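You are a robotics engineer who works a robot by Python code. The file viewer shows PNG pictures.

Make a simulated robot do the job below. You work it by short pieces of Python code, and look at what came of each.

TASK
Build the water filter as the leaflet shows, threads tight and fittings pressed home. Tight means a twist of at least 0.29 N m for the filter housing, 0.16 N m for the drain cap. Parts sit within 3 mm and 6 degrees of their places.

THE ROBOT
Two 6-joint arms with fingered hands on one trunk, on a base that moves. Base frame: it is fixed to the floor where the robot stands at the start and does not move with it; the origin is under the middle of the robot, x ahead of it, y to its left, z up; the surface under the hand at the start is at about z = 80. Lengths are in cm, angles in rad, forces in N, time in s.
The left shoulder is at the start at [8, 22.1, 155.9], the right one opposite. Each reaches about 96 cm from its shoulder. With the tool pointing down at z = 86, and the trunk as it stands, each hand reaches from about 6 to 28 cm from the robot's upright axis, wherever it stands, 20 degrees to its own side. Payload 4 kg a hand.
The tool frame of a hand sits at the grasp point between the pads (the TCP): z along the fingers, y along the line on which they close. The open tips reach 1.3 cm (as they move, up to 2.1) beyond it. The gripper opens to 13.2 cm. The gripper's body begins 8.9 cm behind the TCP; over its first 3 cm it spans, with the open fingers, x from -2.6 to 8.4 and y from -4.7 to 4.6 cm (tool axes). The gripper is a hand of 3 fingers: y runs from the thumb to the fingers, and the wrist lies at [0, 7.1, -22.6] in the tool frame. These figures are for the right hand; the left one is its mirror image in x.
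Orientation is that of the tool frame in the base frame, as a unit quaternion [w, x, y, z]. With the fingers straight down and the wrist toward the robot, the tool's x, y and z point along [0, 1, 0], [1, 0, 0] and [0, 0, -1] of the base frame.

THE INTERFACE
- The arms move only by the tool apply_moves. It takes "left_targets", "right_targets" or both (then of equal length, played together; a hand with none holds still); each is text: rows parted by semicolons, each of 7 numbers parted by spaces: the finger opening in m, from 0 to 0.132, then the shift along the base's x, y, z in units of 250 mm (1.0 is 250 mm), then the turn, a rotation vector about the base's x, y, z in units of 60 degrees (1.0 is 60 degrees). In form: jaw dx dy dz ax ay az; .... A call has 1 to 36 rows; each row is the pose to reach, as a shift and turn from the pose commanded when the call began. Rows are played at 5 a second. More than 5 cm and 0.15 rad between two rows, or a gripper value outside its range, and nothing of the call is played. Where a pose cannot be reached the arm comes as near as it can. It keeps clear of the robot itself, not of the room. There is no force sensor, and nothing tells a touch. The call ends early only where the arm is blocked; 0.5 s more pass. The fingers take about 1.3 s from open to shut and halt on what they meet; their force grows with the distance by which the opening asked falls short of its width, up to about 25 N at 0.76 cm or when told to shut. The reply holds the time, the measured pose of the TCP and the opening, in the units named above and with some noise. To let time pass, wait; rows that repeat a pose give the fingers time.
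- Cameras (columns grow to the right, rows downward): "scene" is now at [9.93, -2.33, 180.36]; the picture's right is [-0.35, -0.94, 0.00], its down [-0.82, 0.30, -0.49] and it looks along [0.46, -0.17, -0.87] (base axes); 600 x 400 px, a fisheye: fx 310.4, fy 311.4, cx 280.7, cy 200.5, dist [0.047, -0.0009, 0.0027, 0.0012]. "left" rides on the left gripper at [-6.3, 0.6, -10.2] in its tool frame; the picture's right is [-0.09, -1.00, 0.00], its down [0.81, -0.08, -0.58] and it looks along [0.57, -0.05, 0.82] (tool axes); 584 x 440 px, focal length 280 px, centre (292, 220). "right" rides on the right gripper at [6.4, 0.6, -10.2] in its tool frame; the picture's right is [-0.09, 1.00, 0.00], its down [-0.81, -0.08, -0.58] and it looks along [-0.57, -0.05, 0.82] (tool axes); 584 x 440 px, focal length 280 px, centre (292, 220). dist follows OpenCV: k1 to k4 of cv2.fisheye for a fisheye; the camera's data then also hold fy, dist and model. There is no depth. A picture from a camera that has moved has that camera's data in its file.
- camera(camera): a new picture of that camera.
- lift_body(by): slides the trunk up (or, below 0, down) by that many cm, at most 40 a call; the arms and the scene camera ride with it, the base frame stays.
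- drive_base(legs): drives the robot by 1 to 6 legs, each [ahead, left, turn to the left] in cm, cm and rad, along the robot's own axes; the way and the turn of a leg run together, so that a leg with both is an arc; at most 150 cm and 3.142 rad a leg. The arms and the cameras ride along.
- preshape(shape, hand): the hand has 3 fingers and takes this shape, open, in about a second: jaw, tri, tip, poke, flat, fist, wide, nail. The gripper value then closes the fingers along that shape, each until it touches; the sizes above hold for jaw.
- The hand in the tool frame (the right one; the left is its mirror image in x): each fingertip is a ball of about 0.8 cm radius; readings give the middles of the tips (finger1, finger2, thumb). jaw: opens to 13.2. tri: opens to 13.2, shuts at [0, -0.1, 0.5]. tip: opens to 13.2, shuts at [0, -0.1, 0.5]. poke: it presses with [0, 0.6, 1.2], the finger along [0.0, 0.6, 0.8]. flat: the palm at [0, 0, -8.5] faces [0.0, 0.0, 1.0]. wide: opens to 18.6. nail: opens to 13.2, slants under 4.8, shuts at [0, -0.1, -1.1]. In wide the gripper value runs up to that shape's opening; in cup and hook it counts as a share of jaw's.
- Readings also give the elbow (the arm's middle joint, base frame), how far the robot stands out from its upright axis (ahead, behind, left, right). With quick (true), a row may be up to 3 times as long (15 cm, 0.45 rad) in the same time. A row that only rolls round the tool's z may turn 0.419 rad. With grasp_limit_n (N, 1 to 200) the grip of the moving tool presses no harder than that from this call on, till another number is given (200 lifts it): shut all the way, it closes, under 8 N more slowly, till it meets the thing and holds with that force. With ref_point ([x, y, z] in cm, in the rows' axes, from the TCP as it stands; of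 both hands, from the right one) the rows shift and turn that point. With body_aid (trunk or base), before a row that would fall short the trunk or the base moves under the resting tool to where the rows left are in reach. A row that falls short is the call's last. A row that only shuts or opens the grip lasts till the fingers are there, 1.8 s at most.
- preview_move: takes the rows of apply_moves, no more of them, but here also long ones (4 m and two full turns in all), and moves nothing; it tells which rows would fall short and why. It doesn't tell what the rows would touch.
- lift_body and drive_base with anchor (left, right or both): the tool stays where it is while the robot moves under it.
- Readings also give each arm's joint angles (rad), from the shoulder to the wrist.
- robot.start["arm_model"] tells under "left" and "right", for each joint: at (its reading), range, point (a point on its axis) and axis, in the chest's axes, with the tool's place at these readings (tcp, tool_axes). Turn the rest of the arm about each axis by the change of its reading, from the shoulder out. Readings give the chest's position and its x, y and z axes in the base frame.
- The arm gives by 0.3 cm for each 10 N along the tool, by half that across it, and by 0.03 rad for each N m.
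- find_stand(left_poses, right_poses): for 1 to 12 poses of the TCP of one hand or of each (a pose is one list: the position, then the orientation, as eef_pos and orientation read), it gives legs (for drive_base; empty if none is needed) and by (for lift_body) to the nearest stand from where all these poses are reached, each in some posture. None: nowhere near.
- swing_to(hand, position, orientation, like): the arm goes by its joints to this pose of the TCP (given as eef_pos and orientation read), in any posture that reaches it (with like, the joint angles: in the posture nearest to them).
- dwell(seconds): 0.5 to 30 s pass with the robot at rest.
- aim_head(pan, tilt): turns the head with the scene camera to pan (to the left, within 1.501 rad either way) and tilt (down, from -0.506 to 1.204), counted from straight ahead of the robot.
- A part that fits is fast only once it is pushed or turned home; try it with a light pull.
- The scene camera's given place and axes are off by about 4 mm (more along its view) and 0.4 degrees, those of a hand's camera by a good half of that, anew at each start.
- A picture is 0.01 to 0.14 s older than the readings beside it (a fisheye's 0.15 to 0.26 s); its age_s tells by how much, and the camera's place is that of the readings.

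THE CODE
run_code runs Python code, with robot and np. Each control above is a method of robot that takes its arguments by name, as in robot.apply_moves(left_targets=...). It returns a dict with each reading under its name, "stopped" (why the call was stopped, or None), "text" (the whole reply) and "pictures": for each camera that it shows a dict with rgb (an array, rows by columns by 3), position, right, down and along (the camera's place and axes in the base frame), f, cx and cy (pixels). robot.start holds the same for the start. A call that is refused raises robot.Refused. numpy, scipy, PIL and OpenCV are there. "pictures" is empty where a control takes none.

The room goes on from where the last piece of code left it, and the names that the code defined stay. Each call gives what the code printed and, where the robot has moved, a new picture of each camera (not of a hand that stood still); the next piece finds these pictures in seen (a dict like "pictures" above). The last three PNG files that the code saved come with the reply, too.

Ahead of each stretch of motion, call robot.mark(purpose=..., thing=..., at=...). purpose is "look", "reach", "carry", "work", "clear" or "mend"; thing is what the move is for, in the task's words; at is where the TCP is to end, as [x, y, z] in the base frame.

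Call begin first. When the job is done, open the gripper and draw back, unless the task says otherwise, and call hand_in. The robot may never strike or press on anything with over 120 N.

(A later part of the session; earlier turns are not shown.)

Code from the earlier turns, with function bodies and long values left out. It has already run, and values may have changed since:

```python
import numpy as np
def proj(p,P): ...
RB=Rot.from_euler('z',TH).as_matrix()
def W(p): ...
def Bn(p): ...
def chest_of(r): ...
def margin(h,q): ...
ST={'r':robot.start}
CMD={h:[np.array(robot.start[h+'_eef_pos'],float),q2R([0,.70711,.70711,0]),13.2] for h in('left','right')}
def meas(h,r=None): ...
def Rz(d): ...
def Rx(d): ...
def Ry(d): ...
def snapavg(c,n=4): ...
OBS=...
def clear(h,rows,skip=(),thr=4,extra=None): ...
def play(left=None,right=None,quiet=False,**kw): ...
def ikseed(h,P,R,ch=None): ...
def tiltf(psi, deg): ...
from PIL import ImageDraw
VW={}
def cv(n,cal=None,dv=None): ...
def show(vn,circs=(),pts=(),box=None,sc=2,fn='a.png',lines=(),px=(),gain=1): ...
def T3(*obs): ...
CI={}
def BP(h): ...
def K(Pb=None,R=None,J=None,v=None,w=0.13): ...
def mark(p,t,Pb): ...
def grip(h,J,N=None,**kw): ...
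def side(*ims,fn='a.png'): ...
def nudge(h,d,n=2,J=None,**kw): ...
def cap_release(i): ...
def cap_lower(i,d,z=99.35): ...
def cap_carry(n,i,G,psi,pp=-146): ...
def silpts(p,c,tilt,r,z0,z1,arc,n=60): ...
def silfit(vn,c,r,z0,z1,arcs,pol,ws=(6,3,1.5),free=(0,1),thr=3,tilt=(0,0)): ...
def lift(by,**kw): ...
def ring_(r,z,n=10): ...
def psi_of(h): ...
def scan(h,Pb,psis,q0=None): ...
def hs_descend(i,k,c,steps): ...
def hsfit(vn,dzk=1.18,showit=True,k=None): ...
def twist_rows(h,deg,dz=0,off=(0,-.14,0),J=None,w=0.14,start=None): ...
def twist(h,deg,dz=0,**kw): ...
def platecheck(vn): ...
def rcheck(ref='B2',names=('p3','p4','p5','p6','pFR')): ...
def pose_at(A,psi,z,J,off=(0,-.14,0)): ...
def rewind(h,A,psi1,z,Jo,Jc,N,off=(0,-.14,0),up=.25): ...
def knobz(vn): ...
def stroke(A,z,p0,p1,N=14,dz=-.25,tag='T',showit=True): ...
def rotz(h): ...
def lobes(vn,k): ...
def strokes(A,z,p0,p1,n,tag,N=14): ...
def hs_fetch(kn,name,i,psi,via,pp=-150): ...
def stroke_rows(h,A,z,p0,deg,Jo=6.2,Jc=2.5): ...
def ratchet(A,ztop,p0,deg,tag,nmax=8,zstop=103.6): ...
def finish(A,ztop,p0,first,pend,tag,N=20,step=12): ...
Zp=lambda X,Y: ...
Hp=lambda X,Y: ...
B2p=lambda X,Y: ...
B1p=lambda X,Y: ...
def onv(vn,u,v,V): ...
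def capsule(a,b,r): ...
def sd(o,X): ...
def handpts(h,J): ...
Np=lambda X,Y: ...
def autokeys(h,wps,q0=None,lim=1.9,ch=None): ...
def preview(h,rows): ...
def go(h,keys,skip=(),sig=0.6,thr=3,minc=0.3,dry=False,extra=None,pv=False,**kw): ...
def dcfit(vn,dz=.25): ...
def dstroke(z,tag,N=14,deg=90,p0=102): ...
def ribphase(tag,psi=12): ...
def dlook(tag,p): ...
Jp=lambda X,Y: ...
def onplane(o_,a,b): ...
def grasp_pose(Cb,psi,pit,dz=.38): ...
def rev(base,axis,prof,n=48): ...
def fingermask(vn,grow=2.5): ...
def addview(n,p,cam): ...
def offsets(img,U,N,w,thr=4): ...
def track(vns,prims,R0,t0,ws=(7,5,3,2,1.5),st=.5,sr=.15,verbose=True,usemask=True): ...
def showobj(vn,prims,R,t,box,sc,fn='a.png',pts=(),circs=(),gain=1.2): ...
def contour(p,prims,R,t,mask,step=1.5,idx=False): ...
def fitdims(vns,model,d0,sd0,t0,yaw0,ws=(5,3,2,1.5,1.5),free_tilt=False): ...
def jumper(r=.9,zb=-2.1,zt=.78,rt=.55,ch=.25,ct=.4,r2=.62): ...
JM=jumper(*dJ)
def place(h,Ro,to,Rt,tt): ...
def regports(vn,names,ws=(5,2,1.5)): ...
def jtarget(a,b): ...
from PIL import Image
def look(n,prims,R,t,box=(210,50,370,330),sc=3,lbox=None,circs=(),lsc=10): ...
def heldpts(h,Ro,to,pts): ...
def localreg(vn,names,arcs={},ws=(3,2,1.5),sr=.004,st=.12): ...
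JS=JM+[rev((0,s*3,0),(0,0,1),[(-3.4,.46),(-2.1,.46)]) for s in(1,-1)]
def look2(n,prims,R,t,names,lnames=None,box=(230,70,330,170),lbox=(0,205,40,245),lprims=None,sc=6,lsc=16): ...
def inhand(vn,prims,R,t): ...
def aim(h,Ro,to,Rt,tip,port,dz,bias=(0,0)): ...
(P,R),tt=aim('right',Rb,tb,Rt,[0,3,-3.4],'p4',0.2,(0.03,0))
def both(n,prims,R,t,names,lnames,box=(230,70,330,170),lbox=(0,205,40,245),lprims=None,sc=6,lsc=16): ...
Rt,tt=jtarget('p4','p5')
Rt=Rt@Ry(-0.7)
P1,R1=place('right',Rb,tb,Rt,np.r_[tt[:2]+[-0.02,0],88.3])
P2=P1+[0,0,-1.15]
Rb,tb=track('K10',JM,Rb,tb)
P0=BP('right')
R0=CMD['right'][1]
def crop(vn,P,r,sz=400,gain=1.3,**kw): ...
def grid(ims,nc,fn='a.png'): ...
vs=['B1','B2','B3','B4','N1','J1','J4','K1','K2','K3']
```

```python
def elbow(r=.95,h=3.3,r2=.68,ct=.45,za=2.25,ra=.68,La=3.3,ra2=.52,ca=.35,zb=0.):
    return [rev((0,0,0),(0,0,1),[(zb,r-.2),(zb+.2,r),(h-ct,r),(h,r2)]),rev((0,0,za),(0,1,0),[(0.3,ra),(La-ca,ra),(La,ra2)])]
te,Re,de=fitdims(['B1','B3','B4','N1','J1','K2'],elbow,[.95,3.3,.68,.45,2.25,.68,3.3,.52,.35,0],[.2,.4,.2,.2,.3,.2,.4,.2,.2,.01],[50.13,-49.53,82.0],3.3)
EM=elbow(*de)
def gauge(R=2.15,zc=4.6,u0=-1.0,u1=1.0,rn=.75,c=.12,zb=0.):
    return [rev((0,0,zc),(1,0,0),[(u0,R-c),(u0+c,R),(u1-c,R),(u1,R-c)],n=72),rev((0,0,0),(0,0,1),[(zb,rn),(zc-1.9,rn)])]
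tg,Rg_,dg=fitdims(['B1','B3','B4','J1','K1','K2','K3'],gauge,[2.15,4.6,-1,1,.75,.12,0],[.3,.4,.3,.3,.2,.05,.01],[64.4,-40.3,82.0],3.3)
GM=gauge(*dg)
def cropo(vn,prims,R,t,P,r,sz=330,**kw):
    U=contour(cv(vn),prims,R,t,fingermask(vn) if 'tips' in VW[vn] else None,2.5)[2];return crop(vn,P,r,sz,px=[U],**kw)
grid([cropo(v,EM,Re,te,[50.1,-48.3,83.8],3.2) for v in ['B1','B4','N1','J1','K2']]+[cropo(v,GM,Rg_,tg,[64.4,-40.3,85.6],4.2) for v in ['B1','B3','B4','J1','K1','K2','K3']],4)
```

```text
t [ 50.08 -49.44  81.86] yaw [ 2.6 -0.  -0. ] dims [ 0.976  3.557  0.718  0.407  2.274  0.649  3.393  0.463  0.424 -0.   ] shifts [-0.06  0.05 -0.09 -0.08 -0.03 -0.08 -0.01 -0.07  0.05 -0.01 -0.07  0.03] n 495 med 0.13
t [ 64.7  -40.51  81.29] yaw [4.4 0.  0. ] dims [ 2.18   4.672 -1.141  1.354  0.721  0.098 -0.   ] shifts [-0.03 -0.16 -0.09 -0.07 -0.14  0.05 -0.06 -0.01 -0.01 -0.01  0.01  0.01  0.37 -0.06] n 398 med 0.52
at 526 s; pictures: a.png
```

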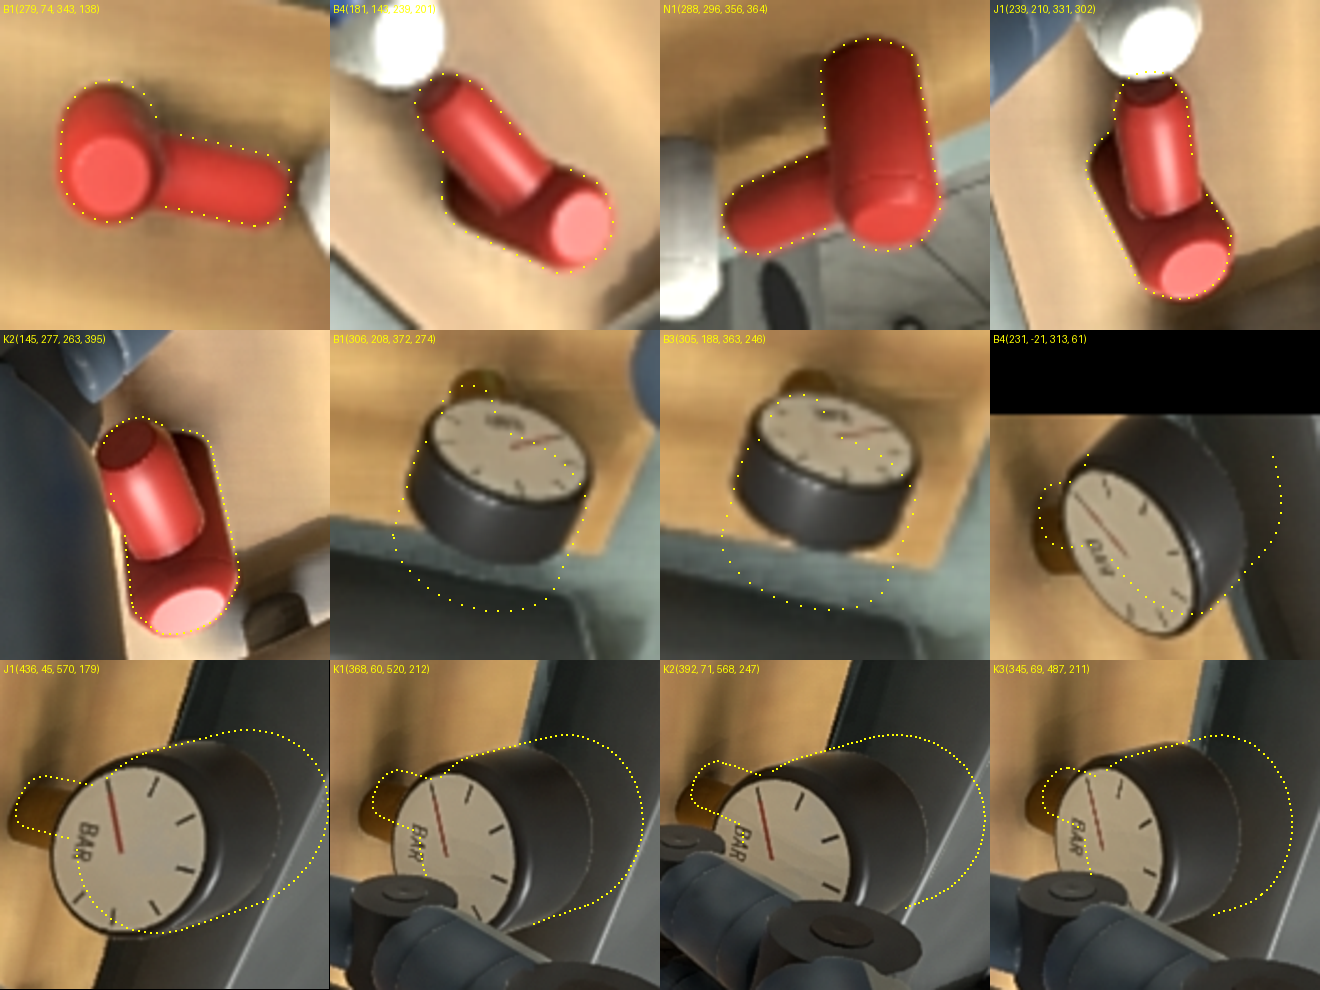

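```python
hub=T3(('B1',342,231.2),('B4',264.4,34.3),('J1',485.2,123),('K2',451.8,176.9),('K3',393,150.2));print(hub)
hub=np.array(hub[0] if isinstance(hub,tuple) else hub)
def gauge(R=2.1,zc=3.8,th=1.0,rn=.72,c=.12,zb=0.,uo=0.):
    return [rev((uo,0,zc),(1,0,0),[(-th,R-c),(-th+c,R),(th-c,R),(th,R-c)],n=72),rev((0,0,0),(0,0,1),[(zb,rn),(zc-1.9,rn)])]
tg,Rg_,dg=fitdims(['B1','B3','B4','J1','K1','K2','K3'],gauge,[2.1,hub[2]-82,1,.72,.12,0,0],[.3,.4,.3,.2,.05,.01,.1],[hub[0]+1.05,hub[1]+.06,82.0],3.3,ws=(4,3,2,1.5,1.5))
GM=gauge(*dg)
grid([cropo(v,GM,Rg_,tg,[64.4,-40.6,85.2],4.0) for v in ['B1','B3','B4','J1','K1','K2','K3']],4)
```

```text
(array([ 62.599, -40.638,  85.821]), [array([ 0.2, -0.4]), array([ 0.3, -0. ]), array([-1.2, -0.1]), array([ 1.9, -2.2]), array([0.2, 2.1])])
t [ 63.64 -40.6   81.99] yaw [ 4.1  0.  -0. ] dims [ 2.197  3.853  0.931  0.783  0.128 -0.     0.004] shifts [-0.05  0.02 -0.07 -0.14  0.02 -0.03  0.06 -0.    0.05  0.01 -0.11  0.1   0.03 -0.12] n 790 med 0.23
at 526 s; pictures: a.png
```

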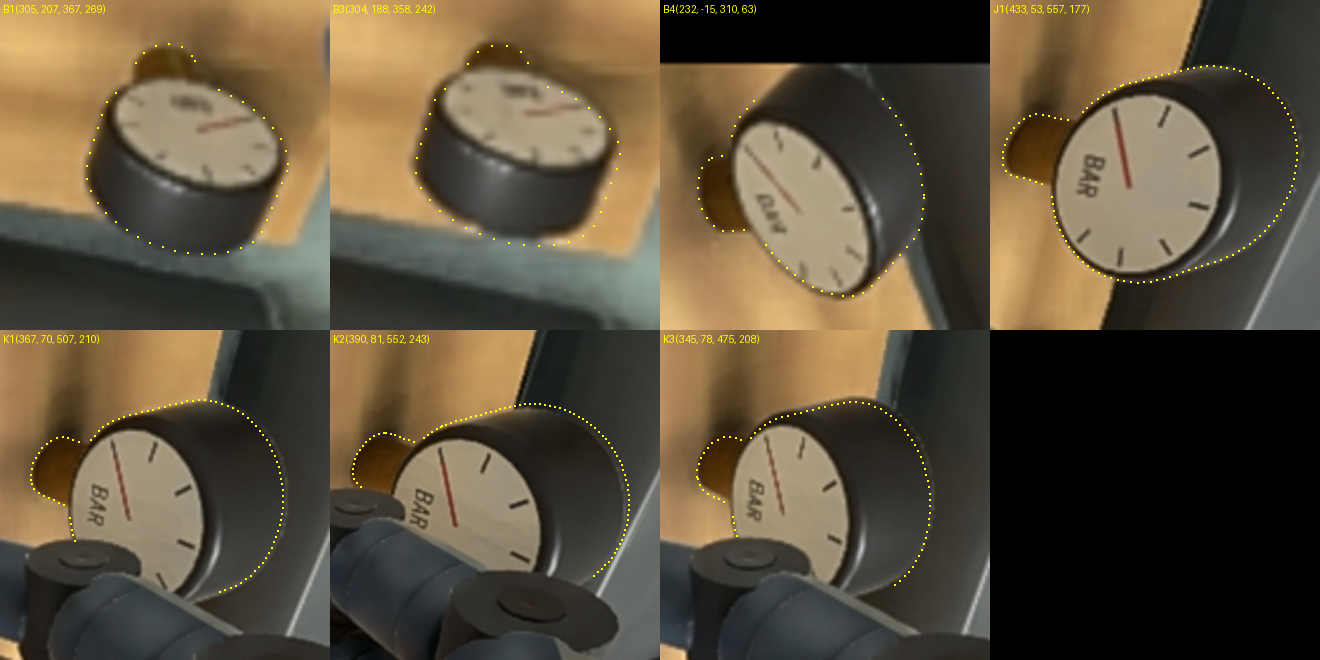

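```python
ch0=chest_of(ST['r']);print(ch0)
```

```text
(array([  7.67,  -6.  , 155.83]), array([[ 0.935,  0.356,  0.002],
       [-0.356,  0.935, -0.   ],
       [-0.002, -0.001,  1.   ]]))
at 526 s; pictures: none, as the robot has not moved
```

```python
def tool(psi,pit,sd=0):   # sd>0: the hand's top leans toward +v
    return RB@Rx(-sd)@RB.T@tiltf(psi,pit)
def chz(z,du=0,dv=0):return (ch0[0]+W([du,dv,0])+[0,0,z-ch0[0][2]],ch0[1])
def mg(h,Pb,R,ch):
    q=ikseed(h,W(Pb),R,ch)
    if q is None:return '   --      '
    m=margin(h,q);return 'J%d %5.2f/%4.2f'%([1,2,4,5,6,7][m.argmin()],m.min(),q[3])
print(np.round(RB.T@tool(0,0,8),2))
for name,Pb,psi in(('board',[63.6,-40.6,86.3],3.3),('board up',[63.6,-40.6,89.3],3.3),('pBL',[60.34,14,89.9],0),('pBL up',[60.34,14,92.0],0)):
    print(name)
    for z in(147,152,156,158.7):
        for sd in((0,8,-8) if z in(152,158.7) else (0,)):
            print('  z',z,'sd',sd,[mg('right',Pb,tool(psi,p,sd),chz(z)) for p in(0,4,8,12,16)])
```

```text
[[-0.    1.   -0.  ]
 [ 0.99  0.   -0.14]
 [-0.14  0.   -0.99]]
board
  z 147 sd 0 ['J6 -0.09/0.90', 'J6 -0.08/1.01', 'J6 -0.05/1.11', 'J6 -0.02/1.19', 'J6  0.02/1.27']
  z 152 sd 0 ['J6  0.12/0.58', 'J6  0.11/0.76', 'J6  0.12/0.89', 'J6  0.14/0.99', 'J6  0.18/1.08']
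  z 152 sd 8 ['J6  0.11/0.64', 'J6  0.11/0.81', 'J6  0.12/0.93', 'J6  0.15/1.03', 'J6  0.19/1.12']
  z 152 sd -8 ['J6  0.18/0.43', 'J6  0.13/0.66', 'J6  0.12/0.81', 'J6  0.14/0.92', 'J6  0.17/1.01']
  z 156 sd 0 ['   --      ', 'J4  0.32/0.35', 'J6  0.30/0.63', 'J6  0.30/0.77', 'J6  0.33/0.88']
  z 158.7 sd 0 ['   --      ', '   --      ', '   --      ', 'J6  0.45/0.55', 'J6  0.45/0.70']
  z 158.7 sd 8 ['   --      ', '   --      ', 'J4  0.32/0.35', 'J6  0.43/0.62', 'J6  0.45/0.76']
  z 158.7 sd -8 ['   --      ', '   --      ', '   --      ', 'J4  0.27/0.31', 'J6  0.47/0.58']
board up
  z 147 sd 0 ['J6 -0.19/1.02', 'J6 -0.17/1.12', 'J6 -0.14/1.21', 'J6 -0.11/1.29', 'J6 -0.07/1.36']
  z 152 sd 0 ['J6 -0.02/0.79', 'J6 -0.01/0.92', 'J6  0.01/1.03', 'J6  0.04/1.12', 'J6  0.08/1.20']
  z 152 sd 8 ['J6 -0.02/0.84', 'J6 -0.00/0.96', 'J6  0.02/1.06', 'J6  0.06/1.15', 'J6  0.10/1.23']
  z 152 sd -8 ['J6 -0.00/0.71', 'J6 -0.01/0.85', 'J6  0.01/0.96', 'J6  0.03/1.05', 'J6  0.07/1.14']
  z 156 sd 0 ['J6  0.19/0.48', 'J6  0.15/0.69', 'J6  0.16/0.84', 'J6  0.18/0.95', 'J6  0.21/1.04']
  z 158.7 sd 0 ['   --      ', 'J6  0.33/0.41', 'J6  0.28/0.65', 'J6  0.29/0.79', 'J6  0.31/0.90']
  z 158.7 sd 8 ['   --      ', 'J6  0.29/0.51', 'J6  0.28/0.71', 'J6  0.29/0.84', 'J6  0.32/0.94']
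  z 158.7 sd -8 ['   --      ', '   --      ', 'J6  0.32/0.52', 'J6  0.30/0.69', 'J6  0.31/0.82']
pBL
  z 147 sd 0 ['   --      ', 'J6  0.20/0.46', 'J6  0.16/0.66', 'J6  0.16/0.79', 'J6  0.17/0.89']
  z 152 sd 0 ['   --      ', '   --      ', '   --      ', 'J6  0.40/0.43', 'J6  0.37/0.63']
  z 152 sd 8 ['   --      ', '   --      ', '   --      ', '   --      ', '   --      ']
  z 152 sd -8 ['   --      ', '   --      ', 'J6  0.36/0.52', 'J6  0.35/0.69', 'J6  0.36/0.81']
  z 156 sd 0 ['   --      ', '   --      ', '   --      ', '   --      ', '   --      ']
  z 158.7 sd 0 ['   --      ', '   --      ', '   --      ', '   --      ', '   --      ']
  z 158.7 sd 8 ['   --      ', '   --      ', '   --      ', '   --      ', '   --      ']
  z 158.7 sd -8 ['   --      ', '   --      ', '   --      ', '   --      ', '   --      ']
pBL up
  z 147 sd 0 ['J6  0.15/0.36', 'J6  0.09/0.62', 'J6  0.08/0.77', 'J6  0.09/0.88', 'J6  0.11/0.97']
  z 152 sd 0 ['   --      ', '   --      ', 'J6  0.32/0.41', 'J6  0.28/0.63', 'J6  0.28/0.76']
  z 152 sd 8 ['   --      ', '   --      ', '   --      ', '   --      ', 'J6  0.33/0.48']
  z 152 sd -8 ['   --      ', 'J6  0.28/0.48', 'J6  0.26/0.68', 'J6  0.26/0.81', 'J6  0.29/0.91']
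  z 156 sd 0 ['   --      ', '   --      ', '   --      ', '   --      ', 'J4  0.41/0.45']
  z 158.7 sd 0 ['   --      ', '   --      ', '   --      ', '   --      ', '   --      ']
  z 158.7 sd 8 ['   --      ', '   --      ', '   --      ', '   --      ', '   --      ']
  z 158.7 sd -8 ['   --      ', '   --      ', '   --      ', '   --      ', 'J4  0.41/0.45']
at 526 s; pictures: none, as the robot has not moved
```

```python
OBS['gauge']=('box',(62.6,-42.9,82),(64.7,-38.3,88.1))
for name,Pb,psi in(('board',[50.08,-49.44,84.7],-4),('board up',[50.08,-49.44,86.7],-4),('p1',[49.59,8.74,88.3],-7),('p1 up',[49.59,8.74,90.2],-7)):
    print(name)
    for z in(153,156,158.7):
        print('  z',z,[mg('right',Pb,tool(psi,p,0),chz(z)) for p in(3,6,9,12,15)])
for p in(6,9,12,15):
    for J in(1.6,3.2):
        print(p,J,end='');clear('right',[(W([49.59,8.74,88.3]),tool(-7,p),J)],skip=('p1','plate'),thr=2.5)
for p in(6,9,12):
    for J in(1.6,3.6):
        print(p,J,end='');clear('right',[(W([50.08,-49.44,84.7]),tool(-4,p),J)],skip=('elb',),thr=4)
for z in(144,146,148):
  for sd_ in(0,4):
    print(z,sd_,[mg('right',[60.34,14,zz],tool(0,p,sd_),chz(z)) for p in(5,8) for zz in(89.4,92)])
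for sd_ in(0,4):
    for J in(1.9,3.6):print(sd_,J,end='');clear('right',[(W([60.34,14,89.8]),tool(0,7,sd_),J)],skip=('pBL','plate'),thr=4)
```

```text
board
  z 153 ['J6  0.06/1.11', 'J6  0.09/1.16', 'J6  0.12/1.22', 'J6  0.15/1.27', 'J6  0.19/1.31']
  z 156 ['J6  0.17/0.96', 'J6  0.19/1.02', 'J6  0.22/1.08', 'J6  0.25/1.14', 'J6  0.29/1.18']
  z 158.7 ['J6  0.28/0.79', 'J6  0.29/0.87', 'J6  0.32/0.94', 'J6  0.35/1.00', 'J6  0.38/1.05']
board up
  z 153 ['J6 -0.00/1.19', 'J6  0.03/1.25', 'J6  0.06/1.30', 'J6  0.09/1.34', 'J6  0.13/1.38']
  z 156 ['J6  0.10/1.06', 'J6  0.12/1.12', 'J6  0.15/1.18', 'J6  0.18/1.22', 'J6  0.22/1.27']
  z 158.7 ['J6  0.19/0.92', 'J6  0.22/0.99', 'J6  0.24/1.05', 'J6  0.27/1.10', 'J6  0.31/1.15']
p1
  z 153 ['J6  0.14/1.04', 'J6  0.16/1.09', 'J6  0.19/1.14', 'J6  0.21/1.18', 'J6  0.24/1.22']
  z 156 ['J6  0.24/0.89', 'J6  0.26/0.96', 'J6  0.28/1.01', 'J6  0.30/1.06', 'J6  0.33/1.10']
  z 158.7 ['J6  0.35/0.72', 'J6  0.36/0.80', 'J6  0.38/0.87', 'J6  0.40/0.92', 'J6  0.42/0.97']
p1 up
  z 153 ['J6  0.09/1.12', 'J6  0.11/1.17', 'J6  0.13/1.21', 'J6  0.15/1.25', 'J6  0.18/1.29']
  z 156 ['J6  0.18/0.99', 'J6  0.20/1.05', 'J6  0.22/1.10', 'J6  0.24/1.14', 'J6  0.27/1.18']
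  z 158.7 ['J6  0.27/0.85', 'J6  0.29/0.91', 'J6  0.31/0.97', 'J6  0.33/1.02', 'J6  0.36/1.06']
6 1.6Traceback (most recent call last):
  File "code155", line 8, in <module>
    print(p,J,end='');clear('right',[(W([49.59,8.74,88.3]),tool(-7,p),J)],skip=('p1','plate'),thr=2.5)
                      ~~~~~^^^^^^^^^^^^^^^^^^^^^^^^^^^^^^^^^^^^^^^^^^^^^^^^^^^^^^^^^^^^^^^^^^^^^^^^^^^
  File "code5", line 38, in clear
    d=sd(o,X)-hp[:,3];k=d.argmin()
      ~~^^^^^
TypeError: 'int' object is not callable
at 526 s; pictures: none, as the robot has not moved
```

```python
import linecache, re, ast
srcs={k:''.join(linecache.getlines(k)) for k in list(linecache.cache) if re.fullmatch(r'code\d+',k)}
defs={}
for k in sorted(srcs,key=lambda s:int(s[4:])):
    try:
        for nd in ast.parse(srcs[k]).body:
            if isinstance(nd,ast.FunctionDef):defs.setdefault(nd.name,[]).append((k,ast.get_source_segment(srcs[k],nd)))
    except Exception as e:print(k,e)
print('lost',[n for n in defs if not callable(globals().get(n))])
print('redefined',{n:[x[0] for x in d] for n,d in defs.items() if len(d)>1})
exec(defs['sd'][-1][1]);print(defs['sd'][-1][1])
for p_ in(6,9,12,15):
    for J_ in(1.6,3.2):
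        print(p_,J_,end='');clear('right',[(W([49.59,8.74,88.3]),tool(-7,p_),J_)],skip=('p1','plate'),thr=2.5)
for p_ in(6,9,12):
    for J_ in(1.6,3.6):
        print(p_,J_,end='');clear('right',[(W([50.08,-49.44,84.7]),tool(-4,p_),J_)],skip=('elb',),thr=4)
for z_ in(144,146,148):
  for sd_ in(0,4):
    print(z_,sd_,[mg('right',[60.34,14,zz],tool(0,p_,sd_),chz(z_)) for p_ in(5,8) for zz in(89.4,92)])
for sd_ in(0,4):
    for J_ in(1.9,3.6):print(sd_,J_,end='');clear('right',[(W([60.34,14,89.8]),tool(0,7,sd_),J_)],skip=('pBL','plate'),thr=4)
```

```text
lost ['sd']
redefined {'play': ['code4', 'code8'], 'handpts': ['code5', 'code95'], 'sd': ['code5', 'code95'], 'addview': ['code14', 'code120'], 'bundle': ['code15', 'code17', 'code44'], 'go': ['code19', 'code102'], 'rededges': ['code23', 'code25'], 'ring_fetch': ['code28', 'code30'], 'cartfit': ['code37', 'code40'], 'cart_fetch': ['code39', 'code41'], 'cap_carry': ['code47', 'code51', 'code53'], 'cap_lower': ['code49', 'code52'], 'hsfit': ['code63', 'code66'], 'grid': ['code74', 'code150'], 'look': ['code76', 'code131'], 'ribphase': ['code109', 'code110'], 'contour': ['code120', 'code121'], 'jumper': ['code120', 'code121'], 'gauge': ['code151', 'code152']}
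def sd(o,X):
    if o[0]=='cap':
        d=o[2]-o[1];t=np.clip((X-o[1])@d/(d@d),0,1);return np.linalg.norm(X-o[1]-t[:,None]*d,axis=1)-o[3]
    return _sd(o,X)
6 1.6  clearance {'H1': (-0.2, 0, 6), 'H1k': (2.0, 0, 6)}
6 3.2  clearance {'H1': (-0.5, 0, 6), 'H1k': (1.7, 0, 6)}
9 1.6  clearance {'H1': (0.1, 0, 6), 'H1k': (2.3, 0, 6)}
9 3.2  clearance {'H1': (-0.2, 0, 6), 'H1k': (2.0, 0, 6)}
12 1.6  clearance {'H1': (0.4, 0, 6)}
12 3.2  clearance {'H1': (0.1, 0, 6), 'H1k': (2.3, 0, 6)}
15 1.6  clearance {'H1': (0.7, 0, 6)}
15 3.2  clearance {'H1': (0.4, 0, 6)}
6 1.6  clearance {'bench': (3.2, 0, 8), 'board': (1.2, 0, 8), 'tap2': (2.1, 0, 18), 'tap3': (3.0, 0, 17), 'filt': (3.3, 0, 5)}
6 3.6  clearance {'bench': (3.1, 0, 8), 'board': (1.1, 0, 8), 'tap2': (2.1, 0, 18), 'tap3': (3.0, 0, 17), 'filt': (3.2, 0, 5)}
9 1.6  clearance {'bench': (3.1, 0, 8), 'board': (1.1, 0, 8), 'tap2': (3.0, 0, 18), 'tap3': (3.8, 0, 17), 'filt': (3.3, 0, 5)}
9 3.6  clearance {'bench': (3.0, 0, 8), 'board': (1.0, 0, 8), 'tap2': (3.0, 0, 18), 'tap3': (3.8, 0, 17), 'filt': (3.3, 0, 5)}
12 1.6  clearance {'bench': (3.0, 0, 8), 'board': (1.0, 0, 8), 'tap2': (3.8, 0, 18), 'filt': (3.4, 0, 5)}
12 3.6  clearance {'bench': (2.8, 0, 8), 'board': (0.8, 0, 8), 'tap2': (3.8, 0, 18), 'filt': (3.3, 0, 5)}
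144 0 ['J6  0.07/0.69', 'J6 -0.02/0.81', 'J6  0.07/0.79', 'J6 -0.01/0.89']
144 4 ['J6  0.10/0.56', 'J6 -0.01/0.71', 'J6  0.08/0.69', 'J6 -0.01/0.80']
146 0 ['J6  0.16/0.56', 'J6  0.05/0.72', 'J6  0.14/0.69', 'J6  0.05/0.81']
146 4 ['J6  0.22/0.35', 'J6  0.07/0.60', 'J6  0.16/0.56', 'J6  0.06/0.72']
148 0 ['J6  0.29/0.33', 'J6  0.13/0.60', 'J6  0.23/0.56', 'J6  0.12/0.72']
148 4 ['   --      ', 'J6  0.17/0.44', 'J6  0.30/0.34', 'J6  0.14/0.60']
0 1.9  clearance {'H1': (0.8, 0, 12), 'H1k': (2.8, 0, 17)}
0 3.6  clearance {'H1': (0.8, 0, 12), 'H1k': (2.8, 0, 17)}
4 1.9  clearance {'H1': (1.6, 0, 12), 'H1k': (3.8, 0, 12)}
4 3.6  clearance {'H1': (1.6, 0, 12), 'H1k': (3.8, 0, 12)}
at 526 s; pictures: none, as the robot has not moved
```

```python
for p_ in(8,10,12,14):
    for J_ in(1.6,2.6):
        P_,R_=grasp_pose([49.59+.08,8.74+1.03,87.9],0,p_)
        print(p_,J_,end='');clear('right',[(W(P_),R_,J_)],skip=('p1','plate'),thr=2.5)
Re=Rz(3.0);Pg,Rg=grasp_pose(te+Re@[.08,1.03,de[4]+.12],3.0,13);print(Pg)
P0=BP('right')
keys=[K(P0+[-0.7,0,3.2],tiltf(0,15),2.8,v=2),K((48.4,-20,91.6),tiltf(0,21),3.0),K((48.6,-34,91.0),tiltf(2,19),3.4),K(Pg+[-0.9,1,5.0],Rg,3.4),K(Pg+[-0.4,0,2.6],Rg,3.4,v=1.5)]
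rows=go('right',keys,pv=True,dry=True,skip=('jB','jB1','jB2'))
```

```text
8 1.6  clearance {'H1': (0.3, 0, 6), 'dcap': (1.8, 0, 0)}
8 2.6  clearance {'H1': (0.2, 0, 6), 'H1k': (2.4, 0, 6), 'dcap': (1.8, 0, 0)}
10 1.6  clearance {'H1': (0.5, 0, 6), 'dcap': (1.9, 0, 0)}
10 2.6  clearance {'H1': (0.4, 0, 6), 'dcap': (1.8, 0, 0)}
12 1.6  clearance {'H1': (0.7, 0, 6), 'dcap': (1.9, 0, 0)}
12 2.6  clearance {'H1': (0.6, 0, 6), 'dcap': (1.9, 0, 0)}
14 1.6  clearance {'H1': (0.9, 0, 6), 'dcap': (1.9, 0, 0)}
14 2.6  clearance {'H1': (0.8, 0, 6), 'dcap': (2.0, 0, 0)}
[ 50.023 -48.407  84.627]
right 15 rows; margins [1.29 0.96 0.79 2.58 0.02 2.34] err 0.0001 jump 0.14 bad [] end q [ 0.58  0.13  0.    1.31 -0.28 -1.81 -0.66]
  clearance {'plate': (2.8, 0, 8), 'H3': (1.5, 3, 6), 'H2': (1.6, 0, 2), 'p4': (2.3, 0, 0), 'p5': (2.4, 0, 4), 'elb': (1.4, 14, 8)}
at 526 s; pictures: scene
```

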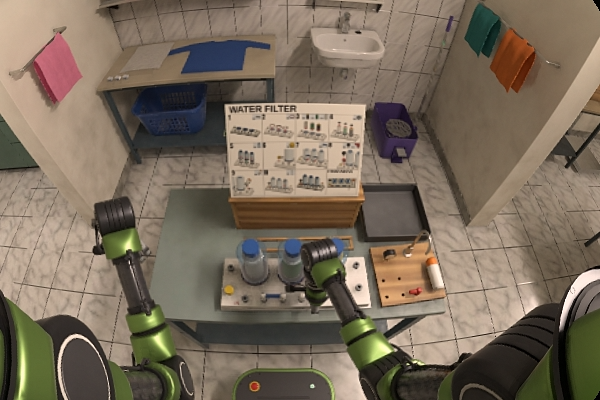

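```python
def gpose(C,R,dz=.38):return np.array(C)-(RB.T@R)[:,2]*dz
Rg=RB@Rz(3)@RB.T@tool(0,15,5);Pg=gpose(te+Re@[.08,1.03,de[4]+.1],Rg);print(Pg)
clear('right',[(W(gpose([49.67,9.77,87.9],tool(0,13,5))),tool(0,13,5),2.6)],skip=('p1','plate'),thr=2.5)
keys=[K(P0+[-0.7,0,3.0],tiltf(0,17),2.8,v=2),K((48.4,-20,91.6),tiltf(0,22),3.0),K((48.6,-34,91.0),tool(2,20,2),3.4),K(Pg+[-0.9,1,5.0],Rg,3.4),K(Pg+[-0.4,0,2.6],Rg,3.4,v=1.5)]
mark('reach','red elbow',Pg)
go('right',keys,pv=True,skip=('jB','jB1','jB2'))
Re,te2=look('E1',EM,Re,te,box=(220,120,380,300),sc=5)
```

```text
[ 50.009 -48.376  84.602]
  clearance {'H1': (0.9, 0, 6), 'dcap': (1.8, 0, 0)}
right 14 rows; margins [1.32 0.95 0.78 2.54 0.04 2.4 ] err 0.0001 jump 0.14 bad [] end q [ 0.55  0.07  0.    1.37 -0.32 -1.76 -0.6 ]
  clearance {'plate': (2.8, 0, 8), 'H3': (1.8, 2, 6), 'H2': (1.6, 0, 2), 'p4': (2.4, 0, 0), 'p5': (2.5, 0, 8), 'elb': (1.3, 13, 8)}
  right at [ 49.59 -48.53  87.15] err [-0.02 -0.15 -0.05] rot [ 0.  -0.2  0.3] grip 3.25 q [0.557, 0.063, 0.0, 1.386, -0.316, -1.752, -0.611]
['E1'] t [ 50.23 -49.38  81.88] rot [-0.1 -0.1  3. ] n 141 med 0.22 mean -0.03
at 530 s; pictures: scene, right, a.png
```

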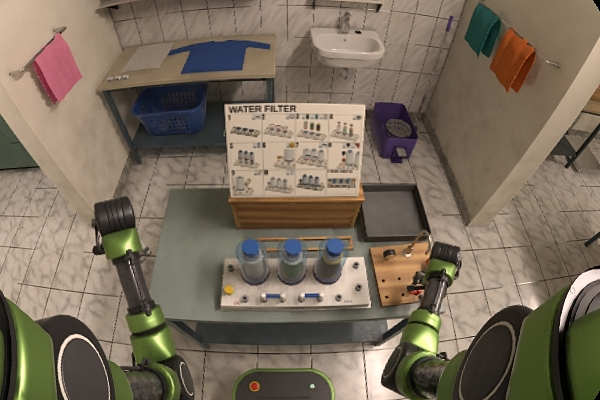

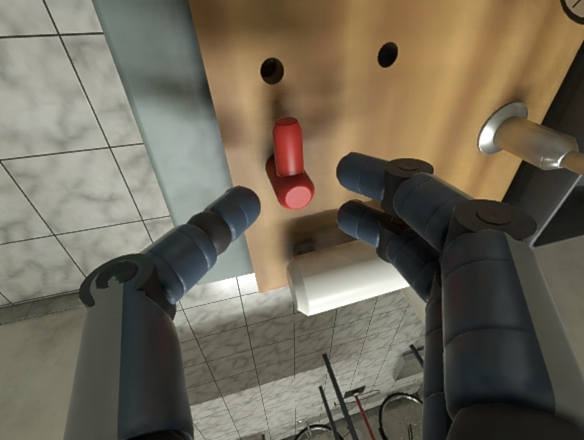

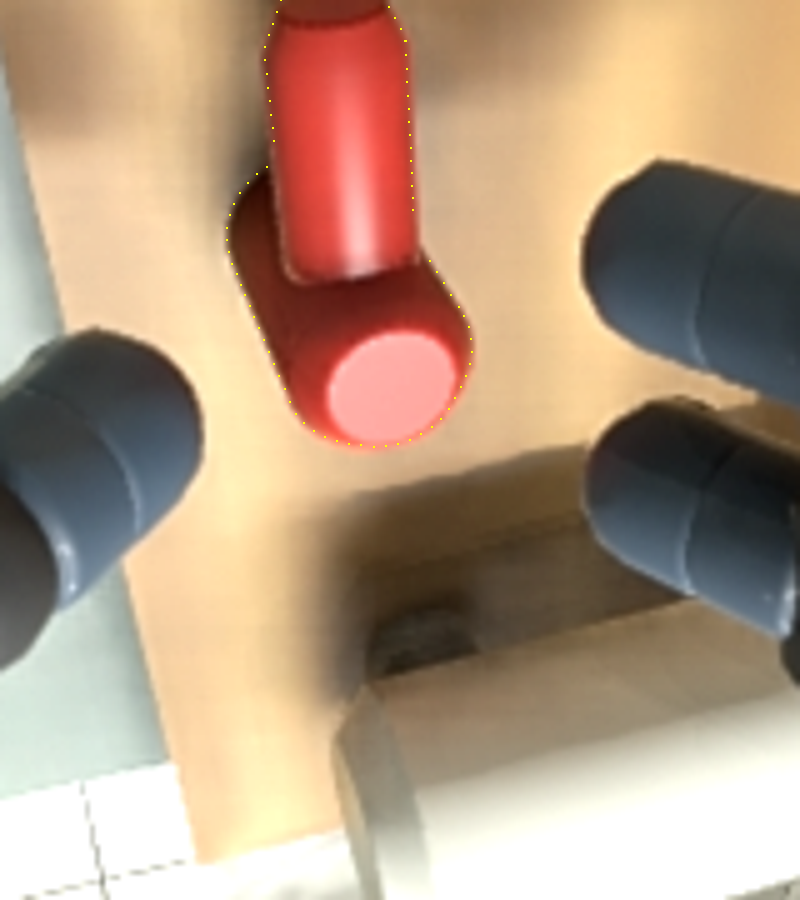

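```python
te=np.array([50.17,-49.41,81.87]);Pg=gpose(te+Re@[.08,1.05,de[4]+.1],Rg)+[0,.12,.05]
OBS.pop('elb')
go('right',[K(Pg,Rg,3.2,v=1.2)])
addview('E2',snapavg('right'),'right');Re,te=track('E2',EM,Re,te)
Pm,Rm=meas('right');print('arm corner in tool',np.round(Rm.T@(W(te+Re@[0,1.03,de[4]])-Pm),2))
grip('right',0.0,N=9)
Re,te=look('E3',EM,Re,te,box=(220,110,380,290),sc=5)
```

```text
right 4 rows; margins [1.32 1.23 1.21 2.55 0.26 2.41] err 0.0001 jump 0.04 bad [] end q [ 0.54  0.1   0.    1.26 -0.31 -1.68 -0.56]
  clearance {'board': (0.7, 3, 8), 'bench': (2.7, 3, 8)}
  right at [ 50.17 -48.48  84.57] err [ 0.08 -0.28 -0.09] rot [ 0.  -0.2  0.3] grip 3.25 q [0.548, 0.094, 0.0, 1.271, -0.311, -1.676, -0.576]
['E2'] t [ 50.25 -49.38  81.94] rot [0.7 0.  2.8] n 160 med 0.12 mean -0.04
arm corner in tool [ 0.14 -0.05  0.34]
  right at [ 50.16 -48.49  84.56] err [ 0.07 -0.28 -0.1 ] rot [ 0.1 -0.2  0.2] grip 1.28 q [0.548, 0.094, 0.0, 1.271, -0.311, -1.676, -0.576]
['E3'] t [ 50.23 -49.24  82.09] rot [1.9 0.9 7.5] n 89 med 0.29 mean -0.02
at 532 s; pictures: scene, right, a.png
```

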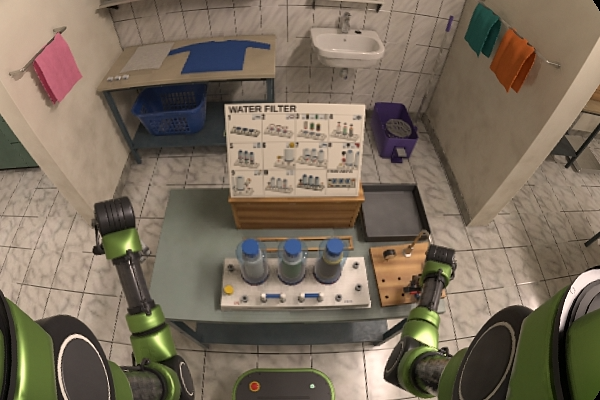

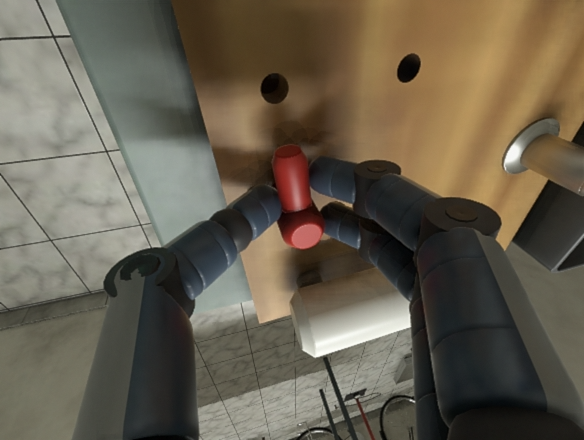

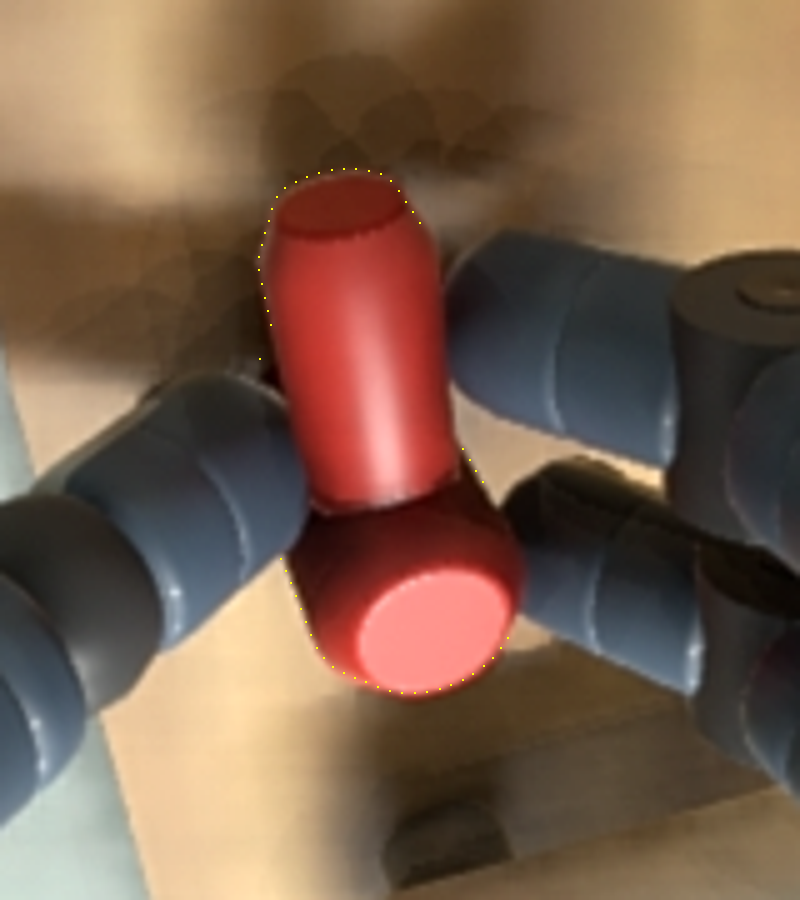

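```python
mark('carry','red elbow',[49.6,9.8,88.3])
P0=BP('right')
go('right',[K(P0+[0,0,1.5],v=0.8),K(P0+[0,0,3.2],v=1.5)])
addview('E4',snapavg('right'),'right')
_contour0=globals().get('_contour0',contour)
def contour(p,prims,R,t,mask,step=1.5,idx=False):
    """flat prims (a single circle: an inner edge) are taken alone, and only when they face the camera"""
    flat=[np.linalg.svd(x-x.mean(0))[1][2]<1e-6 for x in prims];ns=sum(not f for f in flat)
    if not any(flat):return _contour0(p,prims,R,t,mask,step,idx)
    out=[_contour0(p,prims[:ns],R,t,mask,step,True)];o0=sum(len(x) for x in prims[:ns])
    for x in prims[ns:]:
        nrm=np.cross(x[0]-x.mean(0),x[1]-x.mean(0));nrm/=np.linalg.norm(nrm);d=p['position']-(R@x.mean(0)+t)
        if (R@nrm)@d/np.linalg.norm(d)>.12:
            r=_contour0(p,[x],R,t,mask,step,True);r[3][:,:2]+=o0;out.append(r)
        o0+=len(x)
    r=[np.concatenate(x) for x in zip(*out)];return r if idx else r[:3]
def elbow2(r,h,r2,ct,za,ra,La,ra2,ca,zb,rt,re):
    return elbow(r,h,r2,ct,za,ra,La,ra2,ca,zb)+[rev((0,0,0),(0,0,1),[(h,rt)]),rev((0,0,za),(0,1,0),[(La,re)])]
t_,R_,de2=fitdims(['B1','B4','N1','J1','K2','E1','E2'],elbow2,np.r_[de,.68,.48],[.1,.2,.1,.1,.2,.1,.2,.1,.1,.01,.1,.1],te,3.0,ws=(3,2,1.5,1.5))
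EM=elbow2(*de2)
for v_ in('E1','E2'):track(v_,EM,R_,t_)
R3,t3=track('E3',EM,Re,te)
Re,te=track('E4',EM,R3,t3+[0,0,3.2])
grid([cropo('E2',EM,R_,t_,t_+[0,1,2],3,500),cropo('E4',EM,Re,te,te+[0,1,2],3,500)],2)
```

```text
right 5 rows; margins [1.33 1.23 1.18 2.55 0.23 2.41] err 0.0001 jump 0.04 bad [] end q [ 0.54  0.08  0.    1.38 -0.32 -1.78 -0.59]
  clearance {'board': (1.4, 0, 8)}
  right at [ 50.15 -48.35  87.82] err [ 0.06 -0.15 -0.04] rot [ 0.1 -0.2  0.2] grip 1.28 q [0.546, 0.066, 0.0, 1.4, -0.314, -1.772, -0.606]
t [ 50.13 -49.39  81.91] yaw [ 3.1 -0.  -0. ] dims [ 0.974  3.572  0.694  0.415  2.285  0.676  3.347  0.505  0.431 -0.     0.668  0.516] shifts [-0.09 -0.02 -0.06 -0.02  0.04 -0.11 -0.01 -0.   -0.12  0.03  0.08 -0.04  0.12 -0.  ] n 1156 med 0.15
['E1'] t [ 50.23 -49.38  81.81] rot [0.5 0.1 3.1] n 229 med 0.22 mean 0.00
['E2'] t [ 50.24 -49.37  81.96] rot [ 0.2 -0.1  3.1] n 261 med 0.12 mean -0.02
['E3'] t [ 50.31 -49.29  82.09] rot [ 1.  -0.6  7.4] n 181 med 0.30 mean -0.08
['E4'] t [ 50.19 -49.21  85.31] rot [ 1.4 -0.4  8. ] n 180 med 0.21 mean -0.09
at 534 s; pictures: scene, right, a.png
```

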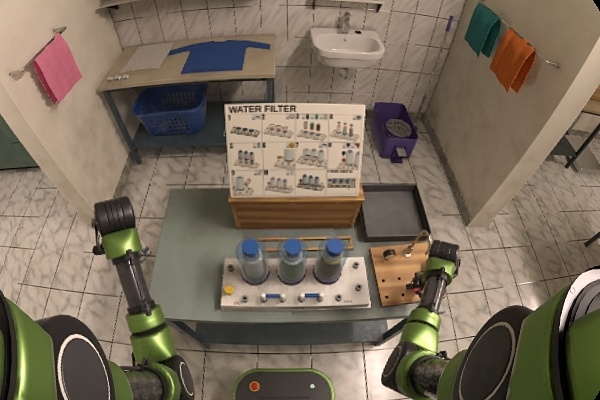

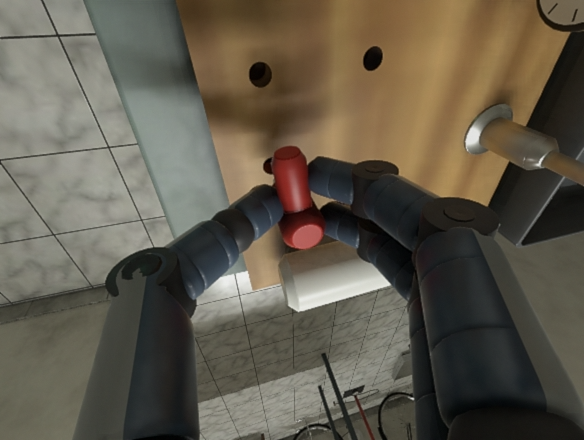

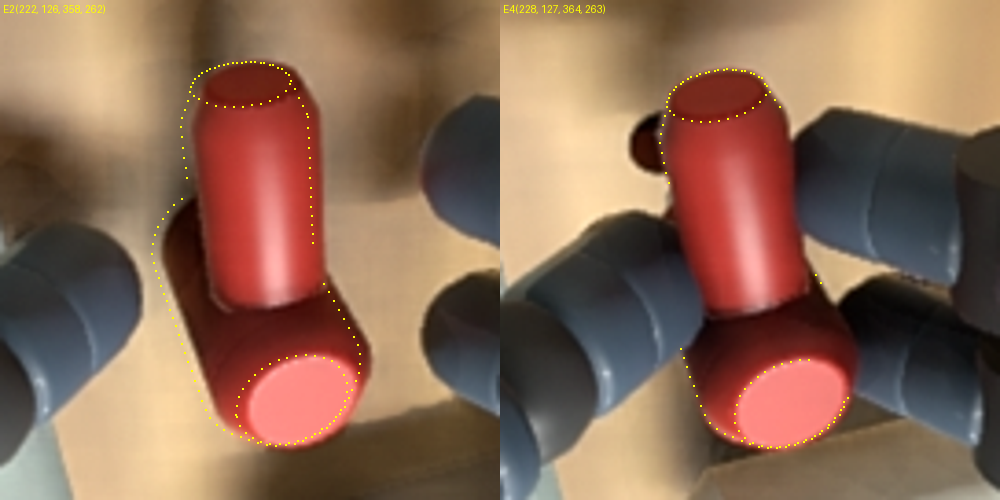

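```python
ES=EM[:2]+[rev((0,0,0),(0,0,1),[(-1.25,.46),(0,.46)])]
EH=heldpts('right',Re,te,[(0,0,-.8,.5),(0,0,.8,1),(0,0,2.6,1),(0,2.8,2.3,.7)])
Rt=Rz(-0.2)
(P,R),tt=aim('right',Re,te,Rt,[0,0,-1.25],'p1',0.6);P=P+[-0.03,-0.08,0];print(P,psi_of(R))
P0=BP('right')
keys=[K(P0+[-0.8,4,3.2],tool(2,20,4),v=2.5),K((48.6,-32,93.6),tool(0,27,2)),K((48.3,-12,94.0),tool(-2,27,2)),K((48.5,4,94.0),tool(-4,21,4)),K(P+[-.3,0,2.0],R,v=2.5),K(P,R,v=0.9)]
rows=go('right',keys,pv=True,dry=True,extra=EH)
```

```text
Traceback (most recent call last):
  File "code161", line 4, in <module>
    (P,R),tt=aim('right',Re,te,Rt,[0,0,-1.25],'p1',0.6);P=P+[-0.03,-0.08,0];print(P,psi_of(R))
                                                                                    ~~~~~~^^^
  File "code64", line 3, in psi_of
    y=RB.T@CMD[h][1][:,1];return np.degrees(np.arctan2(y[1],y[0]))
           ~~~^^^
TypeError: unhashable type: 'numpy.ndarray'
at 534 s; pictures: none, as the robot has not moved
```

```python
(P,R),tt=aim('right',Re,te,Rt,[0,0,-1.25],'p1',0.6);P=P+[-0.03,-0.08,0];print(P,np.round(RB.T@R,2))
P0=BP('right')
keys=[K(P0+[-0.8,4,3.2],tool(2,20,4),v=2.5),K((48.6,-32,93.6),tool(0,27,2)),K((48.3,-12,94.0),tool(-2,27,2)),K((48.5,4,94.0),tool(-4,21,4)),K(P+[-.3,0,2.0],R,v=2.5),K(P,R,v=0.9)]
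rows=go('right',keys,pv=True,dry=True,extra=EH)
clear('right',[(W(P-[0,0,1.9]),R,1.6),(W(P-[0,0,1.9]),R,2.6)],skip=('p1','plate'))
```

```text
[49.593  9.731 90.003] [[ 0.09  0.97  0.24]
 [ 0.99 -0.06 -0.13]
 [-0.11  0.25 -0.96]]
right 21 rows; margins [1.03 0.88 0.67 2.56 0.11 2.03] err 0.0001 jump 0.15 bad [] end q [-0.84  0.39  0.    1.02  0.29 -1.76  0.95]
  clearance {'board': (2.5, 0, 19), 'H3': (3.0, 8, 2), 'jB': (1.5, 10, 19), 'jB2': (1.7, 10, 19), 'jB1': (1.6, 11, 19), 'H2': (2.8, 12, 6), 'jA': (1.5, 14, 19), 'jA2': (1.7, 13, 19), 'H1': (1.4, 20, 6), 'jA1': (1.4, 15, 19), 'p1': (0.5, 20, 19), 'plate': (2.2, 20, 19)}
  clearance {'H1': (1.0, 1, 6), 'H1k': (3.2, 1, 6), 'dcap': (1.9, 1, 0)}
at 534 s; pictures: scene
```

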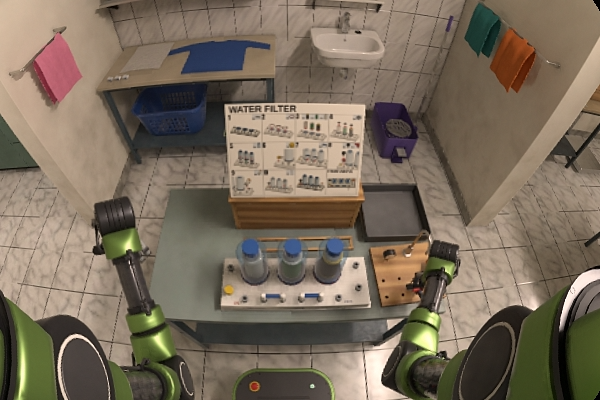

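```python
play(right=rows)
addview('E5',snapavg('right'),'right');Re,te=track('E5',EM,Rt,tt)
print('tip',np.round(te+Re@[0,0,-1.25]-CI['p1'][:3],2))
addview('E5l',snapavg('left',8),'left')
c_=proj(cv('E5l'),te);print(c_)
LB=(int(c_[0])-28,int(c_[1])-22,int(c_[0])+22,int(c_[1])+22)
side(showobj('E5',EM,Re,te,(230,110,350,280),5,fn=None,circs=[CI['p1']],gain=1.5),show('E5l',circs=[CI['p1']],box=LB,sc=16,fn=None,px=[proj(cv('E5l'),np.concatenate(ES)@Re.T+te)],gain=1.2))
```

```text
right at [49.91  9.73 89.95] err [ 0.32 -0.   -0.05] rot [-0.3 -0.2  0.3] grip 1.32 q [-0.84, 0.38, 0.0, 1.035, 0.284, -1.768, 0.949]
['E5'] t [49.66  8.74 87.29] rot [-0.1 -0.6 -0.2] n 185 med 0.26 mean -0.02
tip [ 0.09 -0.01  0.41]
[ 92.347 172.346]
at 538 s; pictures: scene, right, a.png
```

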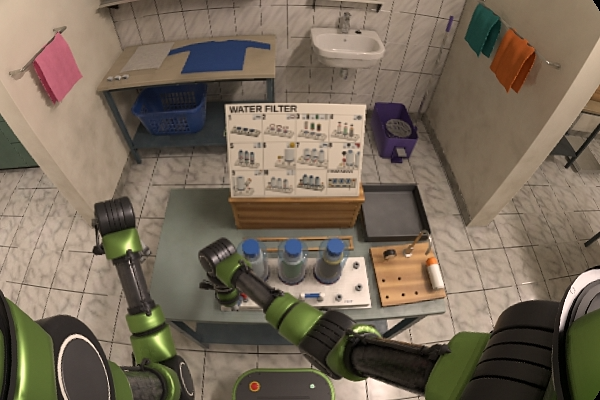

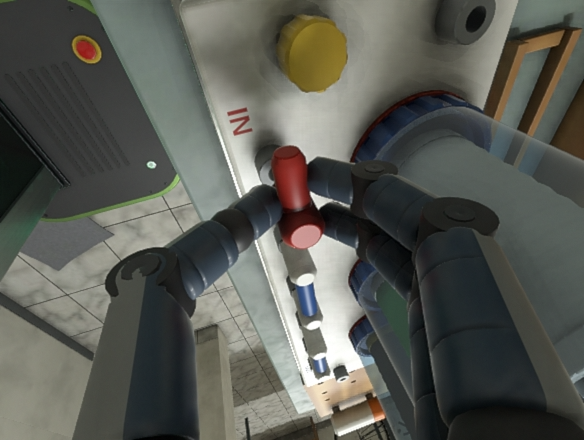

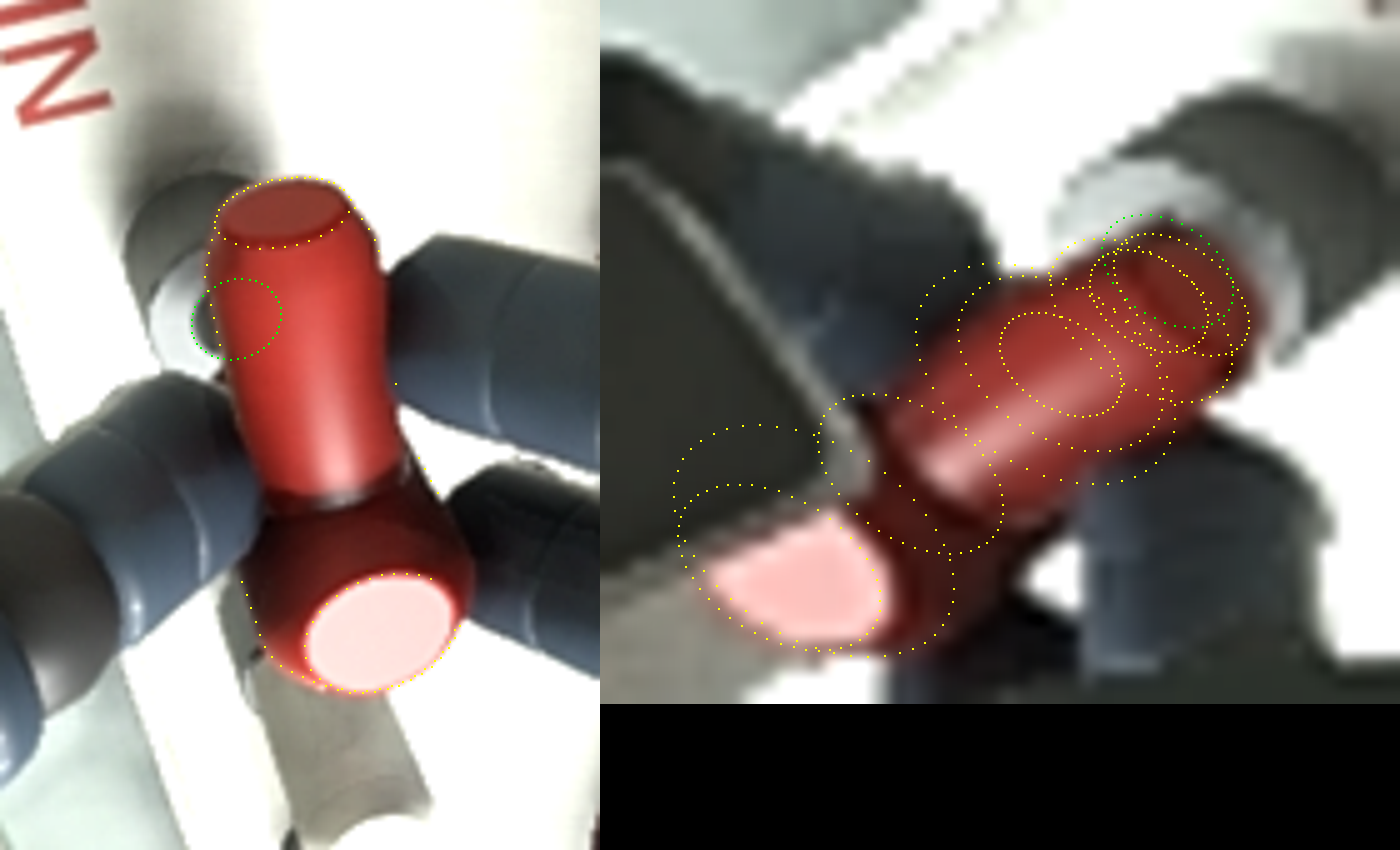

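```python
def portm(r0=1.1,r1=1.1,r2=1.0,c=.1,H=1.62,rh=.51):
    return [rev((0,0,0),(0,0,1),[(-H,r0),(-c,r1),(0,r2)]),rev((0,0,0),(0,0,1),[(0,r2)]),rev((0,0,0),(0,0,1),[(0,rh)])]
t_,R_,dp=fitdims(['K4','K5','K10','J5','J9'],portm,[1.1,1.1,1.0,.1,1.62,.51],[.1,.1,.1,.1,.1,.05],CI['pFR'][:3],0,ws=(2,1.5,1.5))
t_,R_,dp2=fitdims(['J5','J6','J9','J13'],portm,dp,[.1,.1,.1,.1,.1,.05],CI['p5'][:3],0,ws=(2,1.5,1.5))
t_,R_,dp3=fitdims(['E5'],portm,dp,[.1,.1,.1,.1,.1,.05],CI['pBL'][:3],0,ws=(3,2,1.5,1.5))
grid([cropo('J9',portm(*dp2),np.eye(3),CI['p5'][:3],CI['p5'][:3],2.2,450),cropo('E5',portm(*dp3),np.eye(3),t_,t_,2.2,450),crop('E5',CI['p1'][:3],2.2,450)],3)
```

```text
t [ 52.64 -28.27  85.65] yaw [-0.1  0.  -0. ] dims [1.005 1.035 1.027 0.093 1.572 0.468] shifts [-0.   -0.   -0.01 -0.01 -0.   -0.02 -0.02 -0.03  0.03  0.05] n 485 med 0.12
t [ 49.49 -15.26  85.67] yaw [ 0.2  0.  -0. ] dims [1.007 1.041 1.021 0.078 1.56  0.466] shifts [-0.01 -0.03  0.03  0.01  0.02  0.03 -0.04 -0.01] n 460 med 0.11
t [60.29 13.99 85.57] yaw [ 1.  0. -0.] dims [0.973 0.995 1.043 0.09  1.59  0.474] shifts [-0. -0.] n 161 med 0.14
at 538 s; pictures: a.png
```

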